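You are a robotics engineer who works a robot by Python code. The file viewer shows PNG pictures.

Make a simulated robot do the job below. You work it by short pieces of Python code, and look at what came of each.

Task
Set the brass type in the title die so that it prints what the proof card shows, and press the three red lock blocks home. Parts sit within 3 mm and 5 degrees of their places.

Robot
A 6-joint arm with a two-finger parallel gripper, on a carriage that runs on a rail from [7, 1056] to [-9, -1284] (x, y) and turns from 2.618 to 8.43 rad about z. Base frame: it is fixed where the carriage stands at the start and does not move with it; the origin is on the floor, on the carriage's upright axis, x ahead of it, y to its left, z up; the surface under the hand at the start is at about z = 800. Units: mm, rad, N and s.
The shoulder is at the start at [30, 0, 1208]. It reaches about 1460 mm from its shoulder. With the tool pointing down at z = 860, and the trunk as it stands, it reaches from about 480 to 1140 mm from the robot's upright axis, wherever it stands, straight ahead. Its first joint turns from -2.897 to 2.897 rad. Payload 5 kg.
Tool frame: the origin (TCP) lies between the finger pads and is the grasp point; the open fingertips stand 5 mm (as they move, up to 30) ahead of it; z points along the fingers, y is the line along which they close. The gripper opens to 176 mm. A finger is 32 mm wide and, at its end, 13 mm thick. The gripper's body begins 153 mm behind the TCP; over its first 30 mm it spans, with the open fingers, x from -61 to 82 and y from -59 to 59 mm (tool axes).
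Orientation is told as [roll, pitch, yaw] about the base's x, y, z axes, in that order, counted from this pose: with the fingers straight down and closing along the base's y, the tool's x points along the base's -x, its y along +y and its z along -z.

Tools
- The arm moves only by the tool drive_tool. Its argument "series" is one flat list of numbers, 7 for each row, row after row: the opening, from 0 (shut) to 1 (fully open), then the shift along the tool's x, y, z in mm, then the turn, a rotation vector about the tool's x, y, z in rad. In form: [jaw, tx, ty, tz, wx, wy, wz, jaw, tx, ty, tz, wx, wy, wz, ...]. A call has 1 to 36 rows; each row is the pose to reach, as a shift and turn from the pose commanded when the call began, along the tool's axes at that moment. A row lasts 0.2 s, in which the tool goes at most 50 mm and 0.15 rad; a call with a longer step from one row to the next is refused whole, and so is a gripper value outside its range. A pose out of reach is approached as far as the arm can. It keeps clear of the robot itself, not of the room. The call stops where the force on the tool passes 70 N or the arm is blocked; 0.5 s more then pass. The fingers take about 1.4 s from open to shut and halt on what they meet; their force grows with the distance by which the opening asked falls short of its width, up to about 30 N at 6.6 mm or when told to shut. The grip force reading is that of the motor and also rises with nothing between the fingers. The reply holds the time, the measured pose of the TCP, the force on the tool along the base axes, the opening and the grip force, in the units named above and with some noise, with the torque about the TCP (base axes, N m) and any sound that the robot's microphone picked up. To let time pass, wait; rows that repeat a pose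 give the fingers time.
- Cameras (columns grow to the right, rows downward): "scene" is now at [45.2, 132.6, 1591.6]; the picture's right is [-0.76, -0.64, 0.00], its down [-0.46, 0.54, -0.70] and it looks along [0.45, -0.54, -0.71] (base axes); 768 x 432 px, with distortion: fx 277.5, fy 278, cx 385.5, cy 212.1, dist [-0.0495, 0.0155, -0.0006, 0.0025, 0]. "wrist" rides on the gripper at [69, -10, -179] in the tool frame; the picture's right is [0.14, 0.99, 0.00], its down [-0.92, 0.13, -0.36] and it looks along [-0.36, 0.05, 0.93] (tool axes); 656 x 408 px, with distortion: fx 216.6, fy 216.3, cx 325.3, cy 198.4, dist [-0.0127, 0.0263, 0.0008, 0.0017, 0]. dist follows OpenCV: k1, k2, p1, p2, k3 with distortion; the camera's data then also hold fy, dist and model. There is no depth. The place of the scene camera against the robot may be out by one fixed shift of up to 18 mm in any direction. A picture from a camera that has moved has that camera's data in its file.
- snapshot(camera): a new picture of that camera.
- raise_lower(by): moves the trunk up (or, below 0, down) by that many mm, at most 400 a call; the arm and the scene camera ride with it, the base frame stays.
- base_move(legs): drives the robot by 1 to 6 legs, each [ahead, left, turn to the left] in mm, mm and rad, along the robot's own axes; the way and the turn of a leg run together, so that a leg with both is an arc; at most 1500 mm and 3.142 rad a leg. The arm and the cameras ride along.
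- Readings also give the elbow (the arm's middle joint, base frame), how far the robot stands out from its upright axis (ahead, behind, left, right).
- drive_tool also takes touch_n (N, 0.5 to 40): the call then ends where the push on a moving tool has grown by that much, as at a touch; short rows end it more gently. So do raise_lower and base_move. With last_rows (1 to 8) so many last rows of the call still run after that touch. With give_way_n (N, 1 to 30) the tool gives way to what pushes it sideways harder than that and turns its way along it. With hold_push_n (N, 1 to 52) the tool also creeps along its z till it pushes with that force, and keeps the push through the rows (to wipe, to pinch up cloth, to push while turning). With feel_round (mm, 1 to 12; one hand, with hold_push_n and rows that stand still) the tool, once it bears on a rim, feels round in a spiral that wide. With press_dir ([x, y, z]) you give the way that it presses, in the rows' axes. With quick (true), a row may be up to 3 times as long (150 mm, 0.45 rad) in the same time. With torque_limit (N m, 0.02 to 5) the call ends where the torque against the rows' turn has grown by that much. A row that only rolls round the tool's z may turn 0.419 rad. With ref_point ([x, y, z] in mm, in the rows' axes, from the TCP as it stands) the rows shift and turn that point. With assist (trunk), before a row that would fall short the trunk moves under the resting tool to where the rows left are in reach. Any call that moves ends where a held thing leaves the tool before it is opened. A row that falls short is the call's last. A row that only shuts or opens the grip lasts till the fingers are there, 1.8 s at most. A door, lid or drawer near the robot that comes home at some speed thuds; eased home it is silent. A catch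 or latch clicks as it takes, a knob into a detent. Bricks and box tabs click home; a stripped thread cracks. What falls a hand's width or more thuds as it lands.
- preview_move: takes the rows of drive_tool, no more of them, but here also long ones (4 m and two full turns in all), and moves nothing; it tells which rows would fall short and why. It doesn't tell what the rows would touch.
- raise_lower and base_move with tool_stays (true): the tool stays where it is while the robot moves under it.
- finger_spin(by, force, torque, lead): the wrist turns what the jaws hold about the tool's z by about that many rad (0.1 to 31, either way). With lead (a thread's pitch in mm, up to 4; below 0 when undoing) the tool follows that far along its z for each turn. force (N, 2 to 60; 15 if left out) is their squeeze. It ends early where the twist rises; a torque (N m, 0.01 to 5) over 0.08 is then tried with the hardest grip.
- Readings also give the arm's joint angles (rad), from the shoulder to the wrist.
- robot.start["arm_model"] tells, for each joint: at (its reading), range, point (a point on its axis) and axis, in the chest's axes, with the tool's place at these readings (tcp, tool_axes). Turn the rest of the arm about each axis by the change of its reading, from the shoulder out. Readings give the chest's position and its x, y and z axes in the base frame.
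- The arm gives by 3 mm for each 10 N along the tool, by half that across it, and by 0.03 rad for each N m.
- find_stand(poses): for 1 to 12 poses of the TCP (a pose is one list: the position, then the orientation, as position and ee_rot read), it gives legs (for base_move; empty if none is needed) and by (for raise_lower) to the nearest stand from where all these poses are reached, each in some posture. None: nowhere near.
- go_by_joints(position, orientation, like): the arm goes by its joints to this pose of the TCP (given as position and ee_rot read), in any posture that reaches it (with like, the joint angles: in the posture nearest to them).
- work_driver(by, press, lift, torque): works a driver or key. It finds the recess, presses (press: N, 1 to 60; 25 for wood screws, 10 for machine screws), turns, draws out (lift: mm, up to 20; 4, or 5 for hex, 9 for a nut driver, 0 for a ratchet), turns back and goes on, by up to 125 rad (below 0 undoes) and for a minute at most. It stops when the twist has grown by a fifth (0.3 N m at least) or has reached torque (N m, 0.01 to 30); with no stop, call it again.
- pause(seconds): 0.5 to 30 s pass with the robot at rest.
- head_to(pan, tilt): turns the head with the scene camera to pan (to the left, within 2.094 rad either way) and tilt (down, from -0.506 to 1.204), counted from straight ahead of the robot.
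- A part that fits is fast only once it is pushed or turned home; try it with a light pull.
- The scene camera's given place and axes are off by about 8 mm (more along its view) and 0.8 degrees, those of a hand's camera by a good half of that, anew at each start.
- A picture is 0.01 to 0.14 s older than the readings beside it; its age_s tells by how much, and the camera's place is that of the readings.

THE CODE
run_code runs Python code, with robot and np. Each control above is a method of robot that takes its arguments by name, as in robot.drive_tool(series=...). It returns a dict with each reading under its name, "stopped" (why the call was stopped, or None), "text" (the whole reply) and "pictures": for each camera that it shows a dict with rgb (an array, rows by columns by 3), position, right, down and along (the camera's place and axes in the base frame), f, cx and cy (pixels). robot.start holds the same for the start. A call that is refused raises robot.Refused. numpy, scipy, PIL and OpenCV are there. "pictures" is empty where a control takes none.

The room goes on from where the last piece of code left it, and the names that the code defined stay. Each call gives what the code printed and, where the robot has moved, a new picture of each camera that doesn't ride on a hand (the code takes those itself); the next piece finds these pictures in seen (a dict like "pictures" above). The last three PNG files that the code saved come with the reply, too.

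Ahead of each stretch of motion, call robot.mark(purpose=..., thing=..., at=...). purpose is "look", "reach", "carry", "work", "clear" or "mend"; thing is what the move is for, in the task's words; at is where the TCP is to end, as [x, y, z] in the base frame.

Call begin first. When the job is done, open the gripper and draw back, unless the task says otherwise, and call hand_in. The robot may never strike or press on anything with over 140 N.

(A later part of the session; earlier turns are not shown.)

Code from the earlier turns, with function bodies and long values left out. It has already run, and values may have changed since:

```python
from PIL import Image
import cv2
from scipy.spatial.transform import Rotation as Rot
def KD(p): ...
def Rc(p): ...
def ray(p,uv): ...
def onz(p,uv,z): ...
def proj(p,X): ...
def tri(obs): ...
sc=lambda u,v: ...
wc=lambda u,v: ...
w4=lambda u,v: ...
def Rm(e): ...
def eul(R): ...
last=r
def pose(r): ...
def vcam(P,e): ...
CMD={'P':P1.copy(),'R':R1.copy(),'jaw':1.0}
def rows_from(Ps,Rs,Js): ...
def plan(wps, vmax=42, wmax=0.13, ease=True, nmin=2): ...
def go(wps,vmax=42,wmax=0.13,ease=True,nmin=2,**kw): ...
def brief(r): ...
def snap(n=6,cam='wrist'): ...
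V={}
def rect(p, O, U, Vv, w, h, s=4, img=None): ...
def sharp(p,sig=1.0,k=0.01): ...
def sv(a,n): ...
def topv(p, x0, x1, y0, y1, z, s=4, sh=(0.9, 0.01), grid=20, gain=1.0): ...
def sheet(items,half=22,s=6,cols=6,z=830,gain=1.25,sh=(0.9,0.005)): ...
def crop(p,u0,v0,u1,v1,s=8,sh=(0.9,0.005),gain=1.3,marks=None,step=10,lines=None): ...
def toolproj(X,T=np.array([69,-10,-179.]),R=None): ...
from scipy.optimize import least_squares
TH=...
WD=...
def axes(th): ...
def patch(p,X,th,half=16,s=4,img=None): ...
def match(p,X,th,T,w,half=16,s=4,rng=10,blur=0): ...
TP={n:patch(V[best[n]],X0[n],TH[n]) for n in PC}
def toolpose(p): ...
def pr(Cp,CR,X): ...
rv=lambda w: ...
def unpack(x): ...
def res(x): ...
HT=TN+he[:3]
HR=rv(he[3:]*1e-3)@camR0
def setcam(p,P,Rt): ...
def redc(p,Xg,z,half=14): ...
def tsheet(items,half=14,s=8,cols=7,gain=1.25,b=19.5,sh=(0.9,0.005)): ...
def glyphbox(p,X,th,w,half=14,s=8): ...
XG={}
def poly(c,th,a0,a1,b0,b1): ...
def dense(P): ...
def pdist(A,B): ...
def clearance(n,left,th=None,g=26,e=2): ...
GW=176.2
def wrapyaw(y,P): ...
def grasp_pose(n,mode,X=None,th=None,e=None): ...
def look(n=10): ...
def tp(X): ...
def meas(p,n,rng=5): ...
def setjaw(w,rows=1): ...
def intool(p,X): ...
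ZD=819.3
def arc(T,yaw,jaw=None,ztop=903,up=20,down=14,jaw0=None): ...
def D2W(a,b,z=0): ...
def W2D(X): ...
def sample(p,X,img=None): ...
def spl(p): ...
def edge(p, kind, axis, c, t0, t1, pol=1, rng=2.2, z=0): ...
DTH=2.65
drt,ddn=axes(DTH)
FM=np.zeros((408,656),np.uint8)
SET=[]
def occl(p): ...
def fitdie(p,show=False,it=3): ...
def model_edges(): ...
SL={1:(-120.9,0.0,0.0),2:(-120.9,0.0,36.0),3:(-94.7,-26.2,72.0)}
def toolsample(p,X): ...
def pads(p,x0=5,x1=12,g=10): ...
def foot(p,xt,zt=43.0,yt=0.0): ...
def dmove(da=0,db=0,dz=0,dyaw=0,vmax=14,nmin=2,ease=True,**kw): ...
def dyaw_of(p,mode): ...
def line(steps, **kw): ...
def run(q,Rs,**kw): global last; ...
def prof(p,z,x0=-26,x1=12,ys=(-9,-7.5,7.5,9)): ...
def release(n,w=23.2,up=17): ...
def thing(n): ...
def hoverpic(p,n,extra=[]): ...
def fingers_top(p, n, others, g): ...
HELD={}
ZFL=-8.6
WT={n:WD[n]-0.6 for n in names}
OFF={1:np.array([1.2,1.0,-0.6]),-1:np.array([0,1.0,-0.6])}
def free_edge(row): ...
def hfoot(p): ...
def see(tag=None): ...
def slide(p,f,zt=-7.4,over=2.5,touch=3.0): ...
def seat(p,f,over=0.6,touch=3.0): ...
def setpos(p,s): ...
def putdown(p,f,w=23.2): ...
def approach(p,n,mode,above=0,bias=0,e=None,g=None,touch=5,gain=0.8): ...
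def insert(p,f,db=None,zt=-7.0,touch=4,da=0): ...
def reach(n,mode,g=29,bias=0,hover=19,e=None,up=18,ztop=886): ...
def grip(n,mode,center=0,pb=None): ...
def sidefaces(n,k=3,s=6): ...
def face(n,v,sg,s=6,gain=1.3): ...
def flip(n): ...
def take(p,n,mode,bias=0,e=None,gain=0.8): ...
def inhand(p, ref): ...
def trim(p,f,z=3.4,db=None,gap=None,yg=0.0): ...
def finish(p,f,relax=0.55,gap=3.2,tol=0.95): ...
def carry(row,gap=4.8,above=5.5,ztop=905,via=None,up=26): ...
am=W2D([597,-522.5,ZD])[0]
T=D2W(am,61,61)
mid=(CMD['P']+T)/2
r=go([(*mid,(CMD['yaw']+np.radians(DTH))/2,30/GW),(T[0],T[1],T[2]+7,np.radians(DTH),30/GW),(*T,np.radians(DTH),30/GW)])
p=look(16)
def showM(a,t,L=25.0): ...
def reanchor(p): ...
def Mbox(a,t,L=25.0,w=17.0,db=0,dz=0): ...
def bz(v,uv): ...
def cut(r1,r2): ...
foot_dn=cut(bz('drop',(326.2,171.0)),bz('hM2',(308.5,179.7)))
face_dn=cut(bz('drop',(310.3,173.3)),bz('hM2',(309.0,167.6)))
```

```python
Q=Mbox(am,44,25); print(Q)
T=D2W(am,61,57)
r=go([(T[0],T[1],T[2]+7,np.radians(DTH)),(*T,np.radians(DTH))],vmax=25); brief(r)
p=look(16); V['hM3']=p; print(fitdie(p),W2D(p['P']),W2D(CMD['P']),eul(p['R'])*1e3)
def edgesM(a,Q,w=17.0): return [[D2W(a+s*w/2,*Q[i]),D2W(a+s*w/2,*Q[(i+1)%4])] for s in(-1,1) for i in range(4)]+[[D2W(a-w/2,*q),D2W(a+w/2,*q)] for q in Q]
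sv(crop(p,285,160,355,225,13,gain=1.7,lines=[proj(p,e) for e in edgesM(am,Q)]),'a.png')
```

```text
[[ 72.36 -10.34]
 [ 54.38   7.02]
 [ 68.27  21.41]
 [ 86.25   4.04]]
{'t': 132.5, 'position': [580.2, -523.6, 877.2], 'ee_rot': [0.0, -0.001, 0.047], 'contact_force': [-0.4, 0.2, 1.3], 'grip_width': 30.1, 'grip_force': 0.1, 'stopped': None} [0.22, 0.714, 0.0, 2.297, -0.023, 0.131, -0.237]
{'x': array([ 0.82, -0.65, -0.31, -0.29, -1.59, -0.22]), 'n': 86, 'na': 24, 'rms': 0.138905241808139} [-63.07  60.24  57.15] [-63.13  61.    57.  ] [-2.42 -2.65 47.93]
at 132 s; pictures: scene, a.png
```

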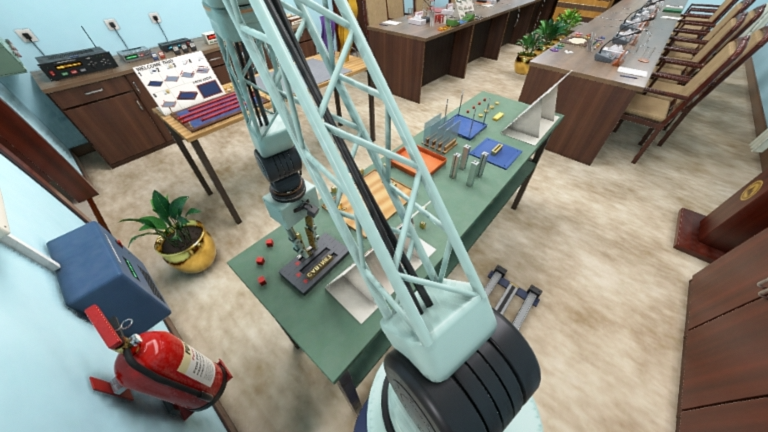

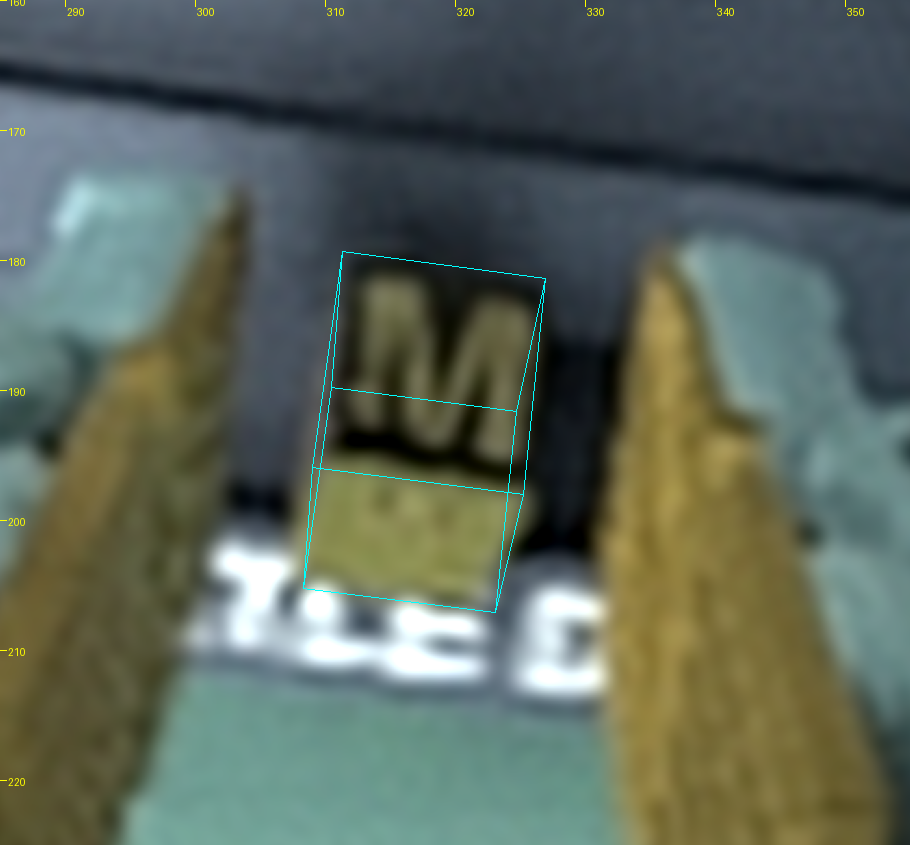

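```python
d=W2D(p['P']); T=CMD['P']+drt*(am-d[0])+ddn*0.3; T[2]=ZD+33.0
r=go([(*T,CMD['yaw'])],vmax=7,touch_n=4); brief(r)
assert not r['stopped']
r=setjaw(0,2); brief(r)
p=look(16); V['gM2']=p; print(fitdie(p),W2D(p['P']),W2D(CMD['P']),eul(p['R'])*1e3)
QT=np.array([intool(p,D2W(am,*q)) for q in Q]); print(QT)
sv(crop(p,285,160,355,235,12,gain=1.7,lines=[proj(p,e) for e in edgesM(am,Q)]),'a.png')
# plan: lift, swing to upright, stop 3 mm over the die's flat end
footT=(QT[0]+QT[3])/2; footT[1]=0
def tiltrows(F0,F1,ang0,ang1,Rb,n,lift,jaw0,jaw1,yaw0=0,yaw1=0):
    q=[];Rs=[]
    for k in range(1,n+1):
        u=k/n; s=u*u*(3-2*u); R=rv(np.array([0,0,1.])*(yaw0+(yaw1-yaw0)*s))@rv(drt*np.radians(ang0+(ang1-ang0)*s))@Rb
        F=F0+(F1-F0)*s+np.array([0,0,lift*np.sin(np.pi*u)]); q.append(list(F-R@footT)+[CMD['yaw'],jaw0+(jaw1-jaw0)*s]); Rs.append(R)
    return np.array(q),Rs
Rb=CMD['R'].copy(); F0=CMD['P']+Rb@footT; up=np.array([0,0,1.])
q1=np.array([list(CMD['P']+up*h)+[CMD['yaw'],0] for h in(6,17)])
q2,R2=tiltrows(F0+up*17,D2W(24,37,5),0,45.5,Rb,10,10,0,0)
q=np.r_[q1,q2]; Rs=[Rb,Rb]+R2
print(np.array([np.r_[W2D(a[:3]),min(W2D(a[:3]+R@t)[2] for t in QT)] for a,R in zip(q,Rs)]))
print(robot.preview_move(series=rows_from(q[:,:3],Rs,q[:,4]))['text'])
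```

```text
{'t': 134.0, 'position': [580.3, -523.8, 852.0], 'ee_rot': [0.0, 0.001, 0.047], 'contact_force': [0.4, 0.0, -0.2], 'grip_width': 30.1, 'grip_force': 0.0, 'stopped': None} [0.22, 0.756, 0.0, 2.295, -0.037, 0.089, -0.223]
{'t': 135.0, 'position': [580.5, -523.9, 852.0], 'ee_rot': [0.0, -0.001, 0.047], 'contact_force': [0.6, -0.3, -0.1], 'grip_width': 16.9, 'grip_force': 30.0, 'stopped': None} [0.22, 0.756, 0.0, 2.295, -0.038, 0.089, -0.222]
{'x': array([-0.75, -1.19,  0.44, -0.68, -0.82, -0.55]), 'n': 85, 'na': 24, 'rms': 0.1437874023483643} [-63.46  61.06  32.85] [-63.19  61.3   33.  ] [-4.03 -1.33 47.88]
[[-11.24   0.49  43.21]
 [  6.72   0.45  25.82]
 [ -7.19   0.37  11.45]
 [-25.15   0.41  28.84]]
[[-63.19  61.3   39.    -4.21]
 [-63.19  61.3   50.     6.79]
 [-60.75  60.92  53.23   9.79]
 [-54.12  59.91  56.32  12.34]
 [-44.36  58.54  58.73  14.24]
 [-32.5   56.99  59.97  15.34]
 [-19.59  55.4   59.75  15.55]
 [ -6.69  53.85  57.98  14.84]
 [  5.17  52.4   54.9   13.25]
 [ 14.93  51.16  50.98  10.91]
 [ 21.56  50.27  46.85   8.05]
 [ 24.    49.94  43.23   4.93]]
every row is in reach
at 135 s; pictures: scene, a.png
```

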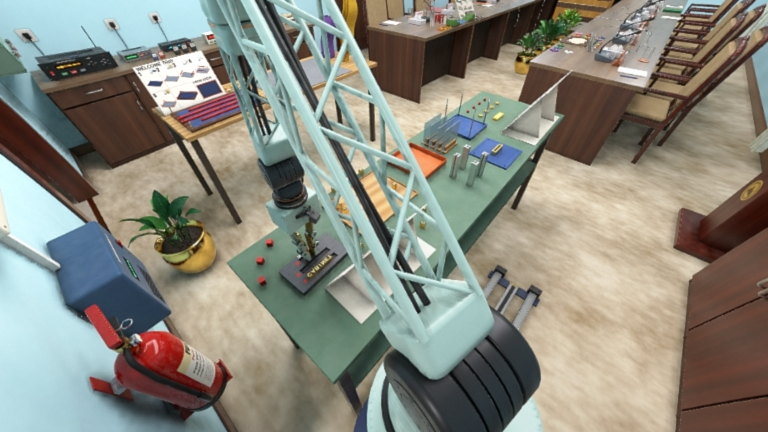

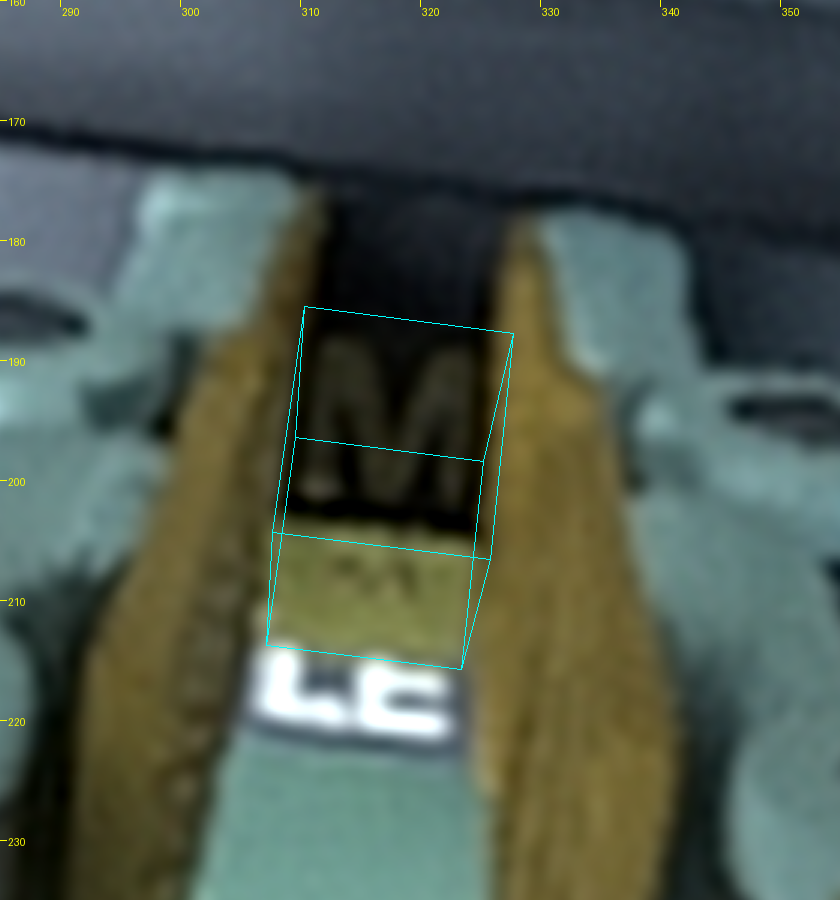

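```python
robot.mark(purpose="mend",thing="brass type M (stand it upright)",at=list(map(float,D2W(24,50,38.3))))
r=run(q,Rs); brief(r)
assert not r['stopped']
p=look(12); V['sM0']=p; print(W2D(p['P']),eul(p['R'])); print('lowest',[W2D(p['P']+p['R']@t) for t in QT[[0,3]]])
r=line([(0,0,-1.5),(0,0,-3),(0,0,-4),(0,0,-5),(0,0,-6),(0,0,-7),(0,0,-8)],touch_n=3); brief(r)
p=look(12); V['sM1']=p; print(W2D(p['P']),eul(p['R'])); print('lowest',[W2D(p['P']+p['R']@t) for t in QT[[0,3]]],'finger',W2D(p['P']+p['R']@[-16,0,30]))
sv(np.hstack([crop(V['sM0'],285,160,355,235,10,gain=1.7),crop(p,285,160,355,235,10,gain=1.7)]),'a.png')
```

```text
{'t': 137.9, 'position': [565.7, -436.7, 862.9], 'ee_rot': [-0.002, 0.791, 0.042], 'contact_force': [-0.5, -0.2, -1.2], 'grip_width': 16.9, 'grip_force': 29.5, 'stopped': None} [0.037, 0.998, 0.0, 1.791, -0.059, 1.145, -0.024]
[25.27 49.51 43.15] [-0.    0.79  0.04]
lowest [array([25.68, 26.65,  4.8 ]), array([25.58, 46.65,  4.99])]
STOPPED stopped in row 7: the force on the tool changed by as much as was asked; the commanded pose now lies on the row's line, as far along as the tool got
{'t': 139.7, 'position': [565.5, -436.1, 858.0], 'ee_rot': [0.002, 0.79, 0.046], 'contact_force': [-0.2, 0.6, 0.4], 'grip_width': 16.9, 'grip_force': 29.1, 'stopped': "stopped in row 7: the force on the tool changed by as much as was asked; the commanded pose now lies on the row's line, as far along as the tool got"} [0.038, 1.004, 0.0, 1.791, -0.058, 1.136, -0.03]
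[24.41 48.66 39.34] [0.   0.79 0.05]
lowest [array([24.99, 25.87,  0.96]), array([24.88, 45.87,  1.18])] finger [24.47 38.6   6.87]
at 140 s; pictures: scene, a.png
```

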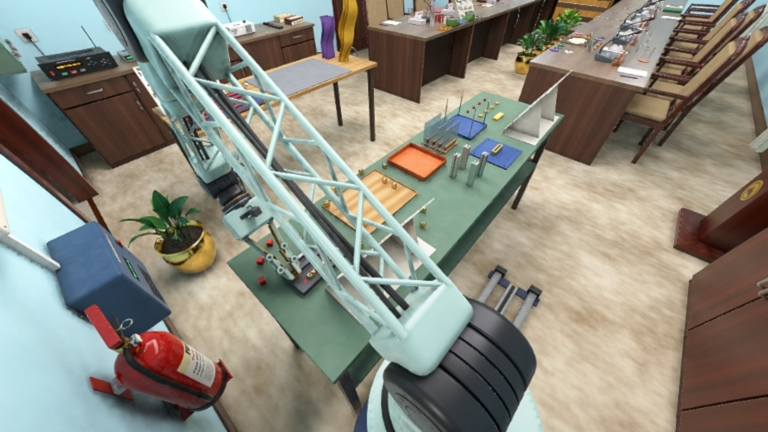

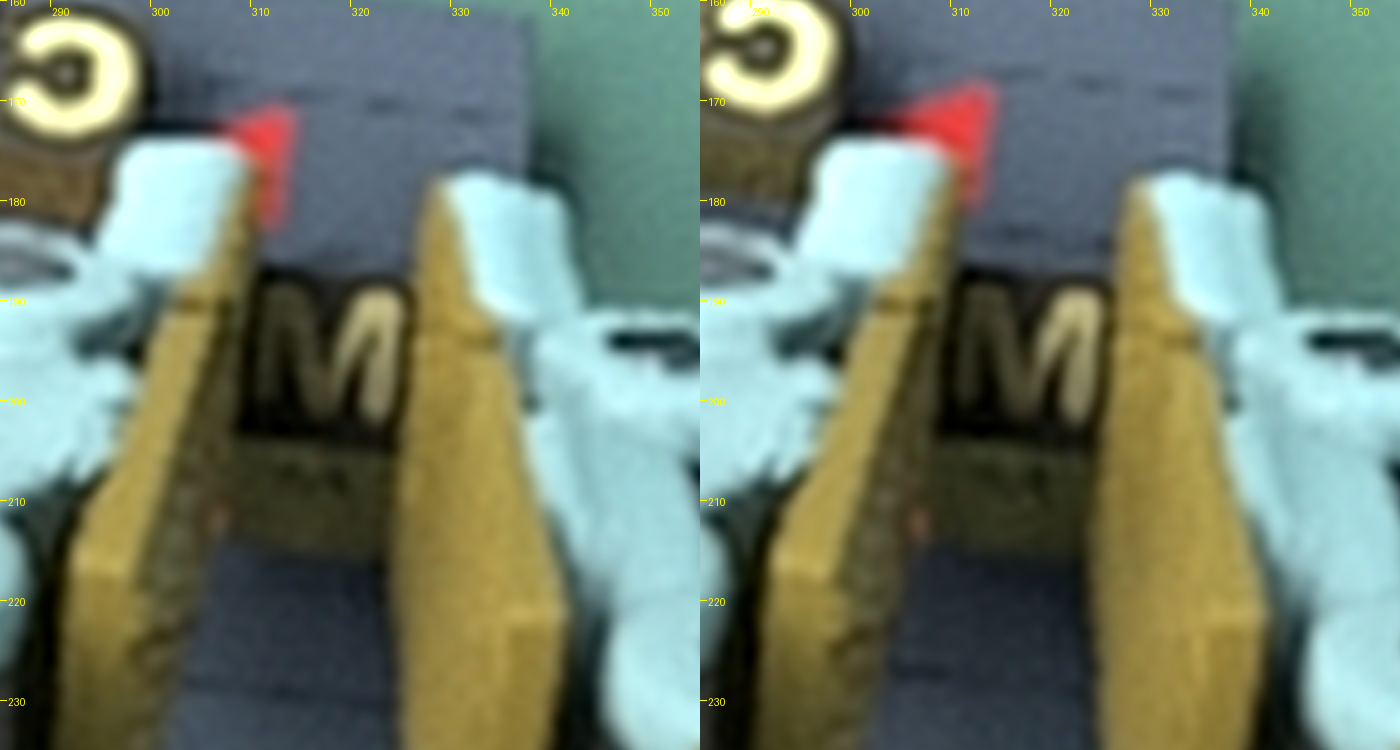

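```python
CMD['P'][2]=min(CMD['P'][2],p['P'][2]) if False else (last['position'][2]+p['P'][2])/2-0.5
robot.mark(purpose="mend",thing="brass type M (grip anew)",at=list(map(float,D2W(16,36,45))))
r=setjaw(29); brief(r)
p=look(12); V['sM2']=p
XG['M']=D2W(24.9,35.9,26.2); TH['M']=DTH
Y,c=meas(p,'M'); print('M',W2D(Y),c)
sv(crop(p,285,160,355,235,9,gain=1.7),'b.png')
Pg,yw=grasp_pose('M',-1,e=2.3); Rend=Rm([0,0,yw]); tipT=np.array([0,0,30.])
Ra=CMD['R'].copy(); F0=CMD['P']+Ra@tipT; F1=Pg+[0,0,21]+Rend@tipT
q=[list(CMD['P']+up*h)+[CMD['yaw'],29/GW] for h in(10,26)]; Rs=[Ra,Ra]; F0=F0+up*26
w=Rot.from_matrix(Rend@Ra.T).as_rotvec(); n=16; wt=np.r_[0.5,np.ones(n-3),0.7,0.3]; ss=np.cumsum(wt)/wt.sum()
for s in ss:
    R=rv(w*s)@Ra; F=F0+(F1+up*8-F0)*s+up*4*np.sin(np.pi*s); q.append(list(F-R@tipT)+[yw,29/GW]); Rs.append(R)
q.append(list(Pg+[0,0,23])+[yw,29/GW]); q.append(list(Pg+[0,0,20])+[yw,29/GW]); Rs+=[Rend,Rend]; q=np.array(q)
print([round(min(W2D(a[:3]+R@np.array([x,y,30]))[2] for x in(-16,16) for y in(-28,28)),1) for a,R in zip(q,Rs)])
print(robot.preview_move(series=rows_from(q[:,:3],Rs,q[:,4]))['text'])
```

```text
{'t': 140.4, 'position': [565.5, -436.1, 858.0], 'ee_rot': [0.002, 0.79, 0.046], 'contact_force': [-0.6, -0.7, 0.3], 'grip_width': 28.8, 'grip_force': 0.0, 'stopped': None} [0.038, 1.004, 0.0, 1.791, -0.058, 1.136, -0.03]
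M [24.31 36.5  26.2 ] 0.8329795
[np.float64(16.1), np.float64(32.1), np.float64(32.2), np.float64(32.6), np.float64(33.2), np.float64(33.8), np.float64(34.6), np.float64(35.5), np.float64(36.4), np.float64(37.3), np.float64(38.3), np.float64(39.3), np.float64(40.2), np.float64(41.2), np.float64(42.2), np.float64(43.2), np.float64(43.9), np.float64(44.2), np.float64(38.2), np.float64(35.2)]
every row is in reach
at 140 s; pictures: scene, b.png
```

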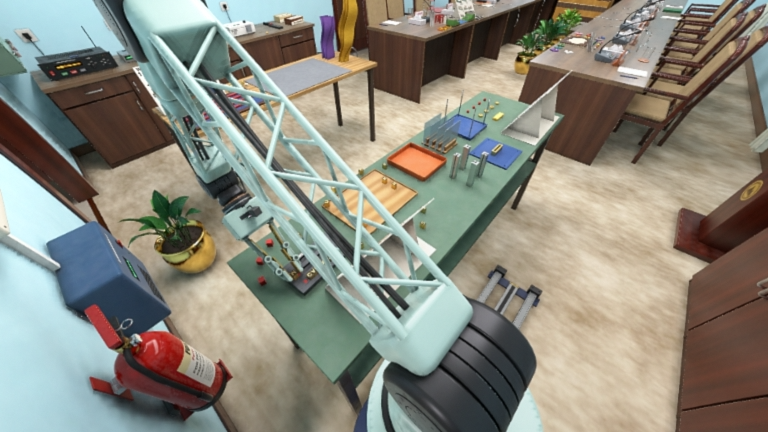

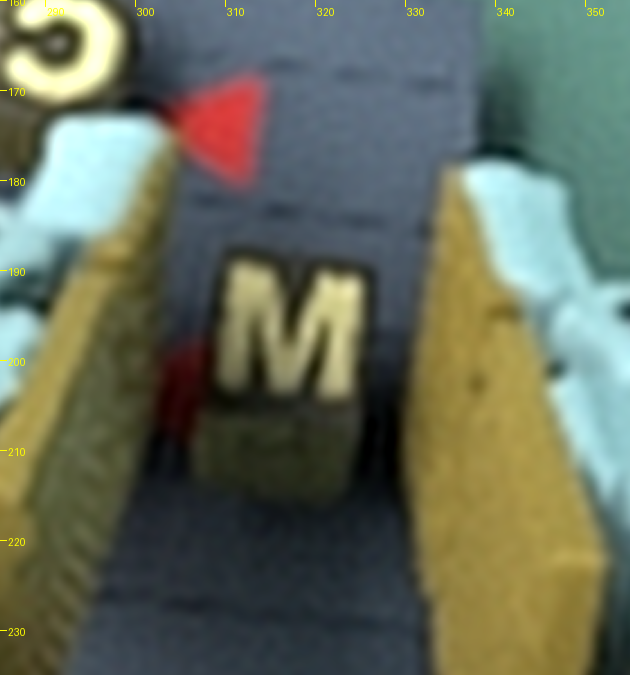

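```python
q[1:18,2]+=np.linspace(5,0,17)
r=run(q,Rs); brief(r)
p=look(14); print(fitdie(p),W2D(p['P']),W2D(CMD['P']),eul(p['R'])*1e3); V['hM4']=p
Y,c=meas(p,'M'); print(W2D(Y),c,intool(p,Y)); hoverpic(p,'M')
```

```text
{'t': 144.8, 'position': [552.3, -445.5, 884.8], 'ee_rot': [-0.002, 0.003, -1.523], 'contact_force': [0.8, -1.0, 0.0], 'grip_width': 28.8, 'grip_force': 0.1, 'stopped': None} [0.091, 0.686, 0.0, 2.379, 0.024, 0.08, 1.415]
{'x': array([-0.38, -0.02,  0.18, -0.02,  0.1 , -0.54]), 'n': 5, 'na': 0, 'rms': 0.121854538372632} [15.46 36.04 64.3 ] [15.8 35.9 65.2] [   -2.87     2.23 -1522.4 ]
[23.82 38.09 26.2 ] 0.9239087 [ 8.27  2.17 38.11]
at 145 s; pictures: scene, a.png
```

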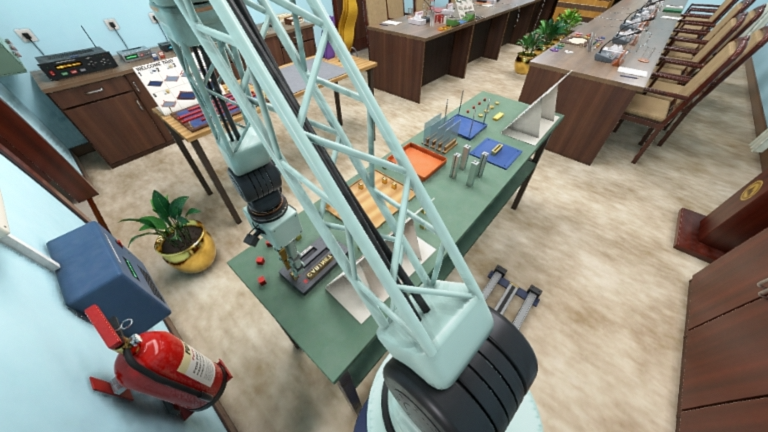

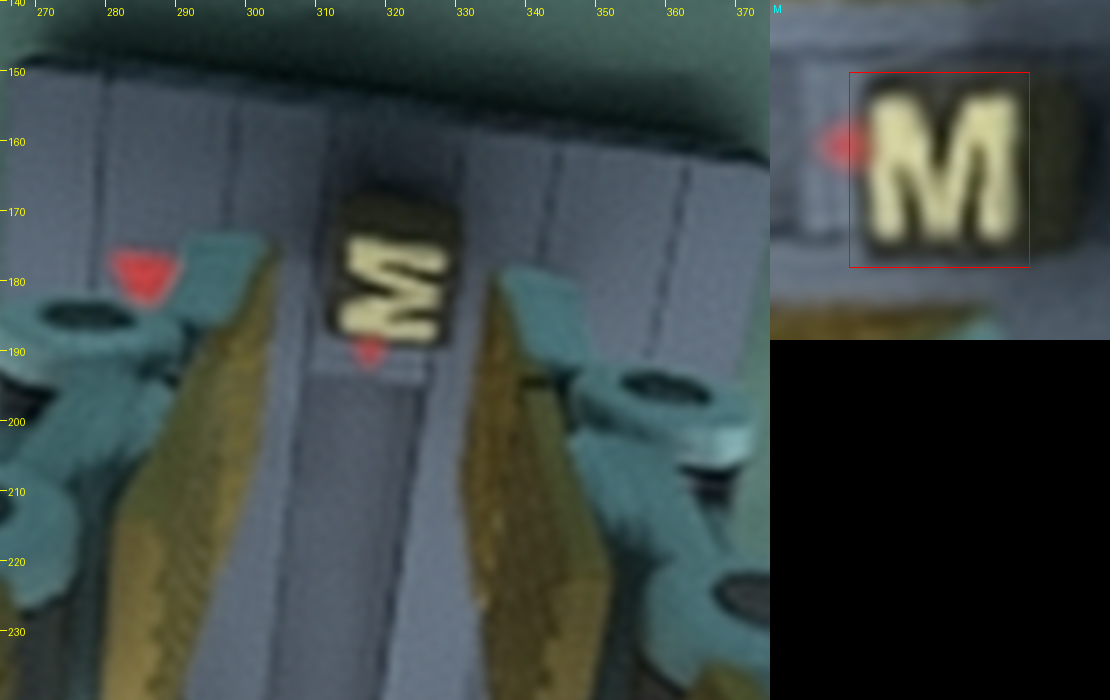

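```python
def dielines(p):
    L=[]
    for k,(a0,a1,b) in SL.items():
        for s in(-1,1): L.append([D2W(a,b+s*10.35) for a in np.linspace(-165,44.4,8)])
        L+=[[D2W(a,b-10.35),D2W(a,b+10.35)] for a in(a0,a1)]
    L+=[[D2W(a,b) for a in np.linspace(-165.1,44.4,8)] for b in(-26,97.8)]+[[D2W(a,b) for b in np.linspace(-26,97.8,6)] for a in(-165.1,44.4)]
    return [proj(p,l) for l in L]
sv(crop(p,235,130,415,300,6,gain=1.6,lines=dielines(p)),'a.png')
```

```text
at 145 s; pictures: a.png
```

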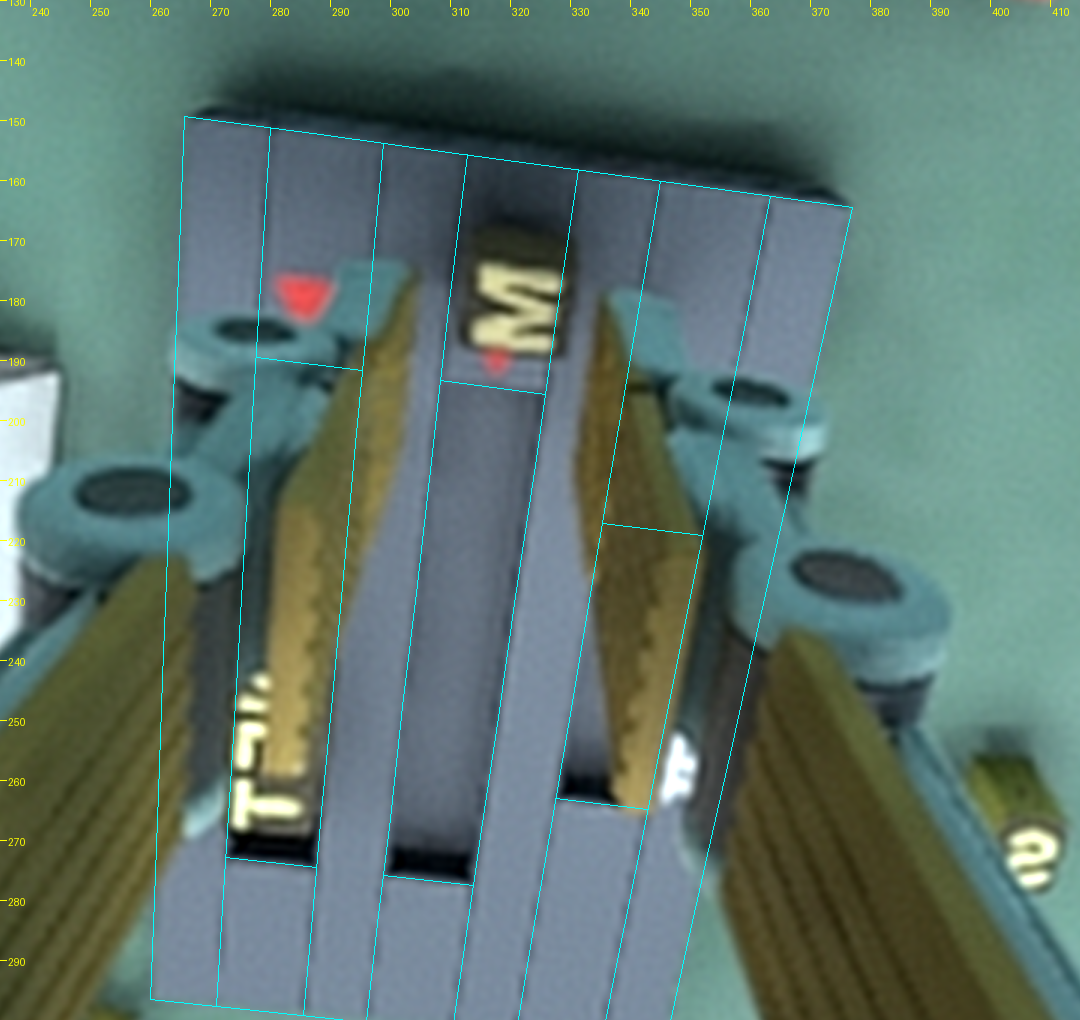

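```python
cv2.fillPoly(FM,[np.array([(304,222),(324,222),(329,268),(345,272),(375,350),(240,350),(278,268),(296,262)],np.int32)],0)
_me=model_edges
def model_edges():
    E=_me()
    for b in np.arange(-22,85,13): E.append(('side','a',44.4,b,b+11,-1,0)); E.append(('side','a',-165.1,b,b+11,1,0))
    return E
import inspect
def fitdie(p,show=False,it=3):
    P0,Rt0=p.get('P0',p['P']),p.get('R0',p['R']); p['P0'],p['R0']=P0,Rt0; x=np.zeros(6); setcam(p,P0,Rt0)
    for k in range(it):
        m=occl(p); ob=[]; cb=W2D(p['position'])
        for kind,ax,c,t0,t1,pol,row in model_edges():
            sidevis=(cb[0 if ax=='a' else 1]-c)*pol
            if kind=='chroma' and sidevis<-2: continue
            if kind=='side' and sidevis>-22: continue
            v,g,uv=edge(p,kind,ax,c,t0,t1,pol,rng=(3.2,1.6,1.2)[min(k,2)])
            if v is None or uv.min()<1 or uv[...,0].max()>654 or uv[...,1].max()>406: continue
            ui=np.round(uv[:,np.abs(np.linspace(-1,1,uv.shape[1]))<0.7]).astype(int)
            if m[ui[...,1],ui[...,0]].any(): continue
            if g<{'seam':1.5,'lum':3,'chroma':2,'side':4}[kind]: continue
            t=(t0+t1)/2; X=D2W(t,v) if ax=='b' else D2W(v,t)
            ob.append((proj(p,X)[0],ax,c,kind,t))
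        uv=np.array([o[0] for o in ob]); K,D=KD(p); nn=np.c_[cv2.undistortPoints(uv.reshape(-1,1,2),K,D).reshape(-1,2),np.ones(len(uv))]
        isb=np.array([o[1]=='b' for o in ob]); cs=np.array([o[2] for o in ob]); sg=np.array([{'seam':.15,'lum':.25,'chroma':.25,'side':.5}[o[3]] for o in ob])
        def rs(x,raw=False):
            Rt=rv(x[3:]*1e-3)@Rt0; C=P0+x[:3]+Rt@HT; d=nn@(Rt@HR).T; X=W2D(C+d*((ZD-C[2])/d[:,2])[:,None])
            e=np.where(isb,X[:,1],X[:,0])-cs
            return e if raw else np.r_[e/sg,x[:3]/np.array([1,1,.7]),x[3:]/np.array([1.5,1.5,3])]
        so=least_squares(rs,x,loss='soft_l1'); x=so.x; setcam(p,P0+x[:3],rv(x[3:]*1e-3)@Rt0)
    e=rs(x,True); p['fit']=dict(x=x,n=len(ob),na=int((~isb).sum()),rms=float(np.sqrt(np.mean(e**2))))
    if show:
        for key in sorted({(o[1],o[2],o[3]) for o in ob}):
            s=[i for i,o in enumerate(ob) if (o[1],o[2],o[3])==key]; print(key,e[s])
    return p['fit']
print(fitdie(p,True))
def grip(n,mode,center=0,pb=None):
    zb=intool(pb,XG[n])[2] if pb is not None else None
    if center:
        T=CMD['P']-axes(TH[n])[1]*center; r=run(np.array([list((T+CMD['P'])/2)+[CMD['yaw'],20/GW],list(T)+[CMD['yaw'],0],list(T)+[CMD['yaw'],0]]),[CMD['R']]*3)
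    else: r=setjaw(0,2)
    brief(r); p=look(); V['g'+n]=p; Y,c=meas(p,n); t=intool(p,Y)
    zs=[t[2],r['position'][2]-XG[n][2],CMD['P'][2]-XG[n][2]]+([zb] if zb is not None else []); z=np.mean(zs)
    t=HT+(t-HT)*(z-HT[2])/(t[2]-HT[2]); print('held',n,t,round(c,2),np.array(zs))
    HELD.update(n=n,mode=mode,x=t[0],z=t[2],w=WD[n]); sv(crop(p,280,145,360,235,7),'b.png'); return p,r
p=take(p,'M',-1,e=2.4)
OFF[-1]=np.array([0.0,0.0,0.0]); OFF[1]=np.array([0.0,0.0,0.0])
S0=CMD['P'].copy(); yw=np.radians(-90+DTH)
p,f=carry(2,gap=3.5,via=lambda T:[(S0[0],S0[1],S0[2]+6,yw),(*((S0+T)/2)[:2],S0[2]+10,yw),(T[0],T[1],T[2]+5,yw),(*T,yw)])
sv(crop(p,235,100,415,300,5,gain=1.6,lines=dielines(p)),'a.png')
```

```text
('a', -165.1, 'chroma') [-0.26  0.11 -0.1  -0.01 -0.3  -0.02 -0.3   0.13]
('a', -120.9, 'lum') [0.03 0.33 0.18]
('a', 44.4, 'side') [-0.16 -0.05  0.24  0.23  0.06  0.02  0.13  0.03]
('b', -26.0, 'chroma') [0.07]
('b', -10.35, 'seam') [ 0.22  0.04 -0.27]
('b', 10.35, 'seam') [ 0.07  0.33 -0.01 -0.02]
('b', 25.6, 'lum') [ 0.56 -0.27 -0.67 -0.64 -0.64 -0.56]
('b', 25.65, 'seam') [-0.11  0.15  0.12]
('b', 46.35, 'seam') [ 0.03 -0.02  0.04  0.15]
('b', 46.4, 'lum') [-0.35  0.44  0.34  0.52  0.39  0.38  0.4 ]
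('b', 61.65, 'seam') [-0.04 -0.12 -0.21 -0.26 -0.06]
('b', 82.35, 'seam') [-0.01  0.04  0.03 -0.12 -0.02]
('b', 97.8, 'chroma') [-0.06 -0.27  0.07]
{'x': array([-0.4 , -0.32,  0.41, -0.04, -0.14,  0.6 ]), 'n': 60, 'na': 19, 'rms': 0.2663849676110623}
{'t': 146.4, 'position': [553.2, -447.6, 864.5], 'ee_rot': [-0.002, 0.003, -1.523], 'contact_force': [-0.8, -0.9, -0.5], 'grip_width': 28.8, 'grip_force': 0.0, 'stopped': None} [0.094, 0.723, 0.0, 2.377, 0.042, 0.044, 1.396]
in tool [10.14  1.53 18.24] 0.93
{'t': 147.6, 'position': [555.4, -446.7, 865.3], 'ee_rot': [0.0, 0.003, -1.523], 'contact_force': [0.6, -0.4, -0.1], 'grip_width': 20.1, 'grip_force': 27.8, 'stopped': None} [0.093, 0.723, 0.0, 2.374, 0.042, 0.047, 1.398]
held M [ 9.8   0.65 18.76] 0.9 [18.4  19.8  18.6  18.24]
{'t': 148.7, 'position': [555.0, -484.2, 867.8], 'ee_rot': [0.0, 0.003, -1.521], 'contact_force': [-1.0, -0.2, -0.4], 'grip_width': 20.1, 'grip_force': 28.2, 'stopped': None} [0.162, 0.717, 0.0, 2.367, 0.026, 0.059, 1.342]
foot a,b,z [-12.86  -0.62   6.54] gap 4.36 dyaw -3.4 tilt [-0.52  3.48] cmd-act [ 1.01  0.56 -1.  ] n 60 12 rms 0.18
at 149 s; pictures: scene, b.png, a.png
```

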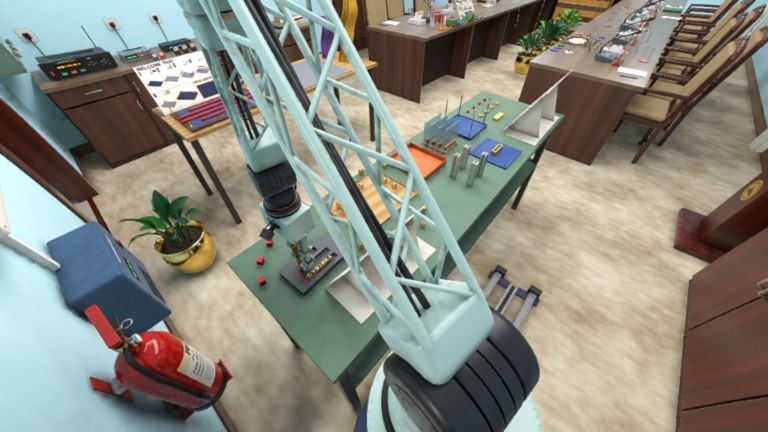

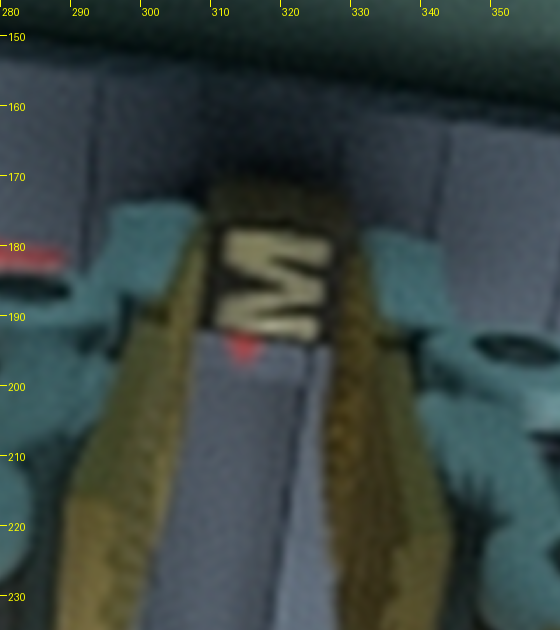

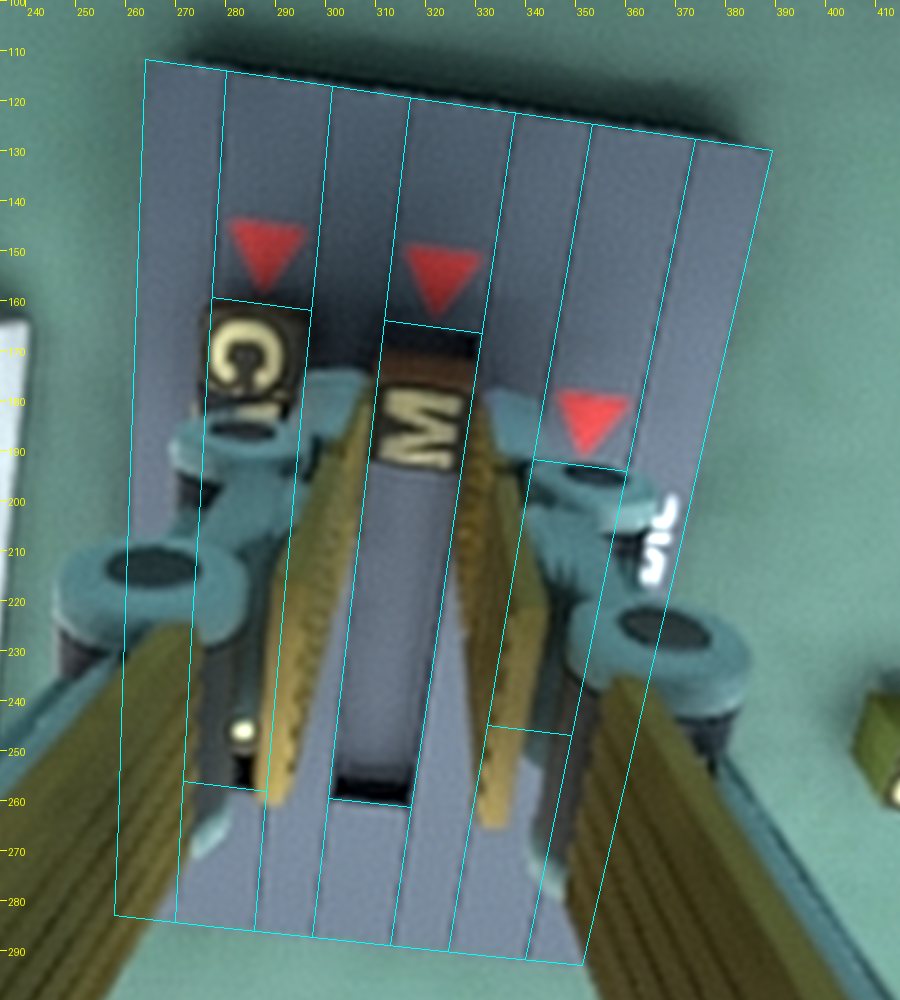

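```python
robot.mark(purpose="carry",thing="brass type M",at=list(map(float,D2W(-18.3,36,34.4))))
p,f,ok=finish(p,f,relax=0.1,gap=2.8); print(ok)
```

```text
db 0.52 [-0.7, -0.2, -1.4] [0.157, 0.723, 0.0, 2.365, 0.021, 0.056, 1.354]
foot a,b,z [-10.89   0.45   3.17] gap 2.39 dyaw -2.7 tilt [-1.6   2.66] cmd-act [ 0.57 -0.03 -0.68] n 60 12 rms 0.16
force [-0.1, 0.7, -0.4]
foot a,b,z [-11.48  -0.36  -7.51] gap 2.98 dyaw -3.1 tilt [-1.99  5.46] cmd-act [ 1.27  0.4  -0.14] n 62 12 rms 0.18
STOPPED stopped in row 4: the force on the tool changed by as much as was asked; the commanded pose now lies on the row's line, as far along as the tool got
force [-0.2, -0.5, -0.3]
foot a,b,z [-8.06 -0.37 -8.44] gap -0.44 dyaw -3.3 tilt [-2.43  2.82] cmd-act [0.72 0.38 0.77] n 61 10 rms 0.18
True
at 152 s; pictures: scene, a.png
```

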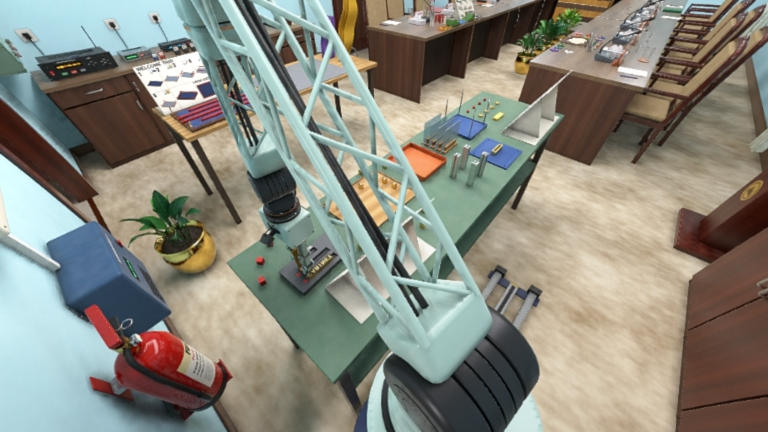

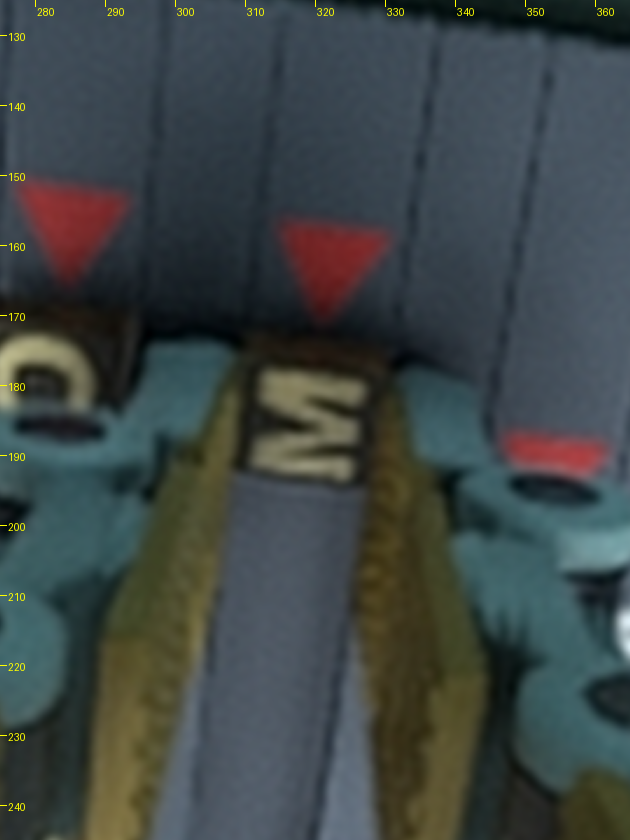

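```python
def putdown(p,f,w=22.9):
    n=HELD['n']; D=min(-0.3,ZFL-f[2]-0.1); db=float(np.clip(-f[1],-0.4,0.4))*0.7
    r=line([(0,db*0.6,D*0.6),(0,db,D)],touch_n=5); print('force',r['contact_force'])
    r=release(n,w); print('open',r['grip_width'],r['contact_force'])
    p=look(14); fitdie(p); V['r'+n]=p
    s=dict(n=n,row=HELD['row'],a=f[0],w=WT[n]); a,b,c=setpos(p,s)
    if c>0.75: s['a']=(a+f[0])/2
    SET.append(s); print('set',n,'a %.2f b %.2f c %.2f'%(a,b,c),'tips',W2D(p['P']+p['R']@[0,0,30]))
    sv(crop(p,265,140,375,250,6),'b.png'); return p
p=putdown(p,f)
sv(np.vstack([sidefaces(n,4) for n in('Ib','S','Na')]),'a.png')
```

```text
force [0.6, -3.1, -0.6]
open 23.3 [-0.5, 0.6, 0.3]
set M a -8.20 b 0.57 c 0.92 tips [-17.59  36.07   4.18]
at 154 s; pictures: scene, b.png, a.png
```

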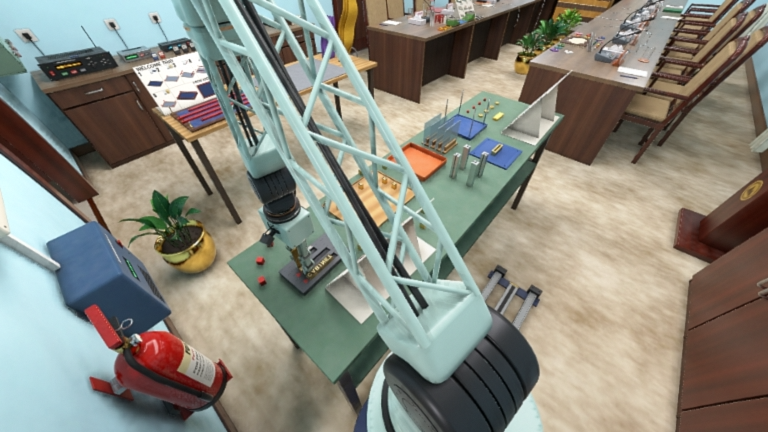

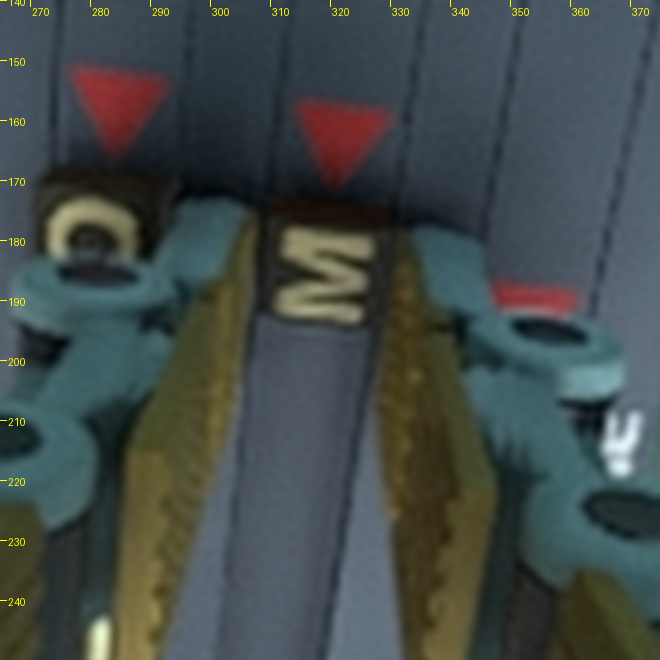

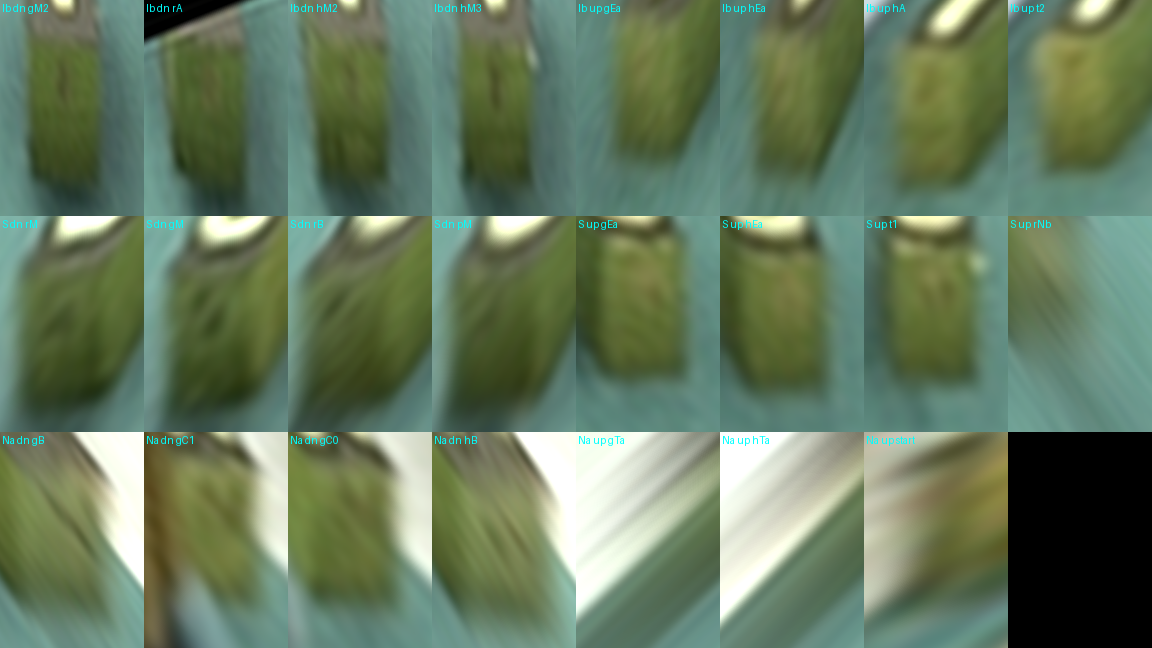

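```python
ROFF=np.array([0.5,0.5,0.0])
for n in('Ia','Ib'): WD[n]=11
Y=glyphbox(V['hM3'],XG['Ib'],90,11); print(Y[0]-XG['Ib'],Y[1])
TP['Ib']=TP['Ia']
p=reach('Ib',-1,e=2.1,ztop=882); hoverpic(p,'Ib')
Image.fromarray(p['rgb']).resize((1312,816),Image.LANCZOS).save('w.png')
```

```text
[0.62 1.31 0.  ] (np.float64(4.125), np.float64(13.5))
{'t': 157.4, 'position': [499.0, -667.1, 863.5], 'ee_rot': [-0.002, -0.001, 0.001], 'contact_force': [-1.3, 0.5, 0.1], 'grip_width': 29.2, 'grip_force': 0.0, 'stopped': None} [0.518, 0.728, 0.0, 2.354, -0.003, 0.058, -0.506]
seen Ib [0.24 1.5 ] 0.91 in tool [12.74  0.79 38.8 ] yaw err -0.07 cmd-act [ 0.25  1.29 -0.83]
at 157 s; pictures: scene, a.png, w.png
```

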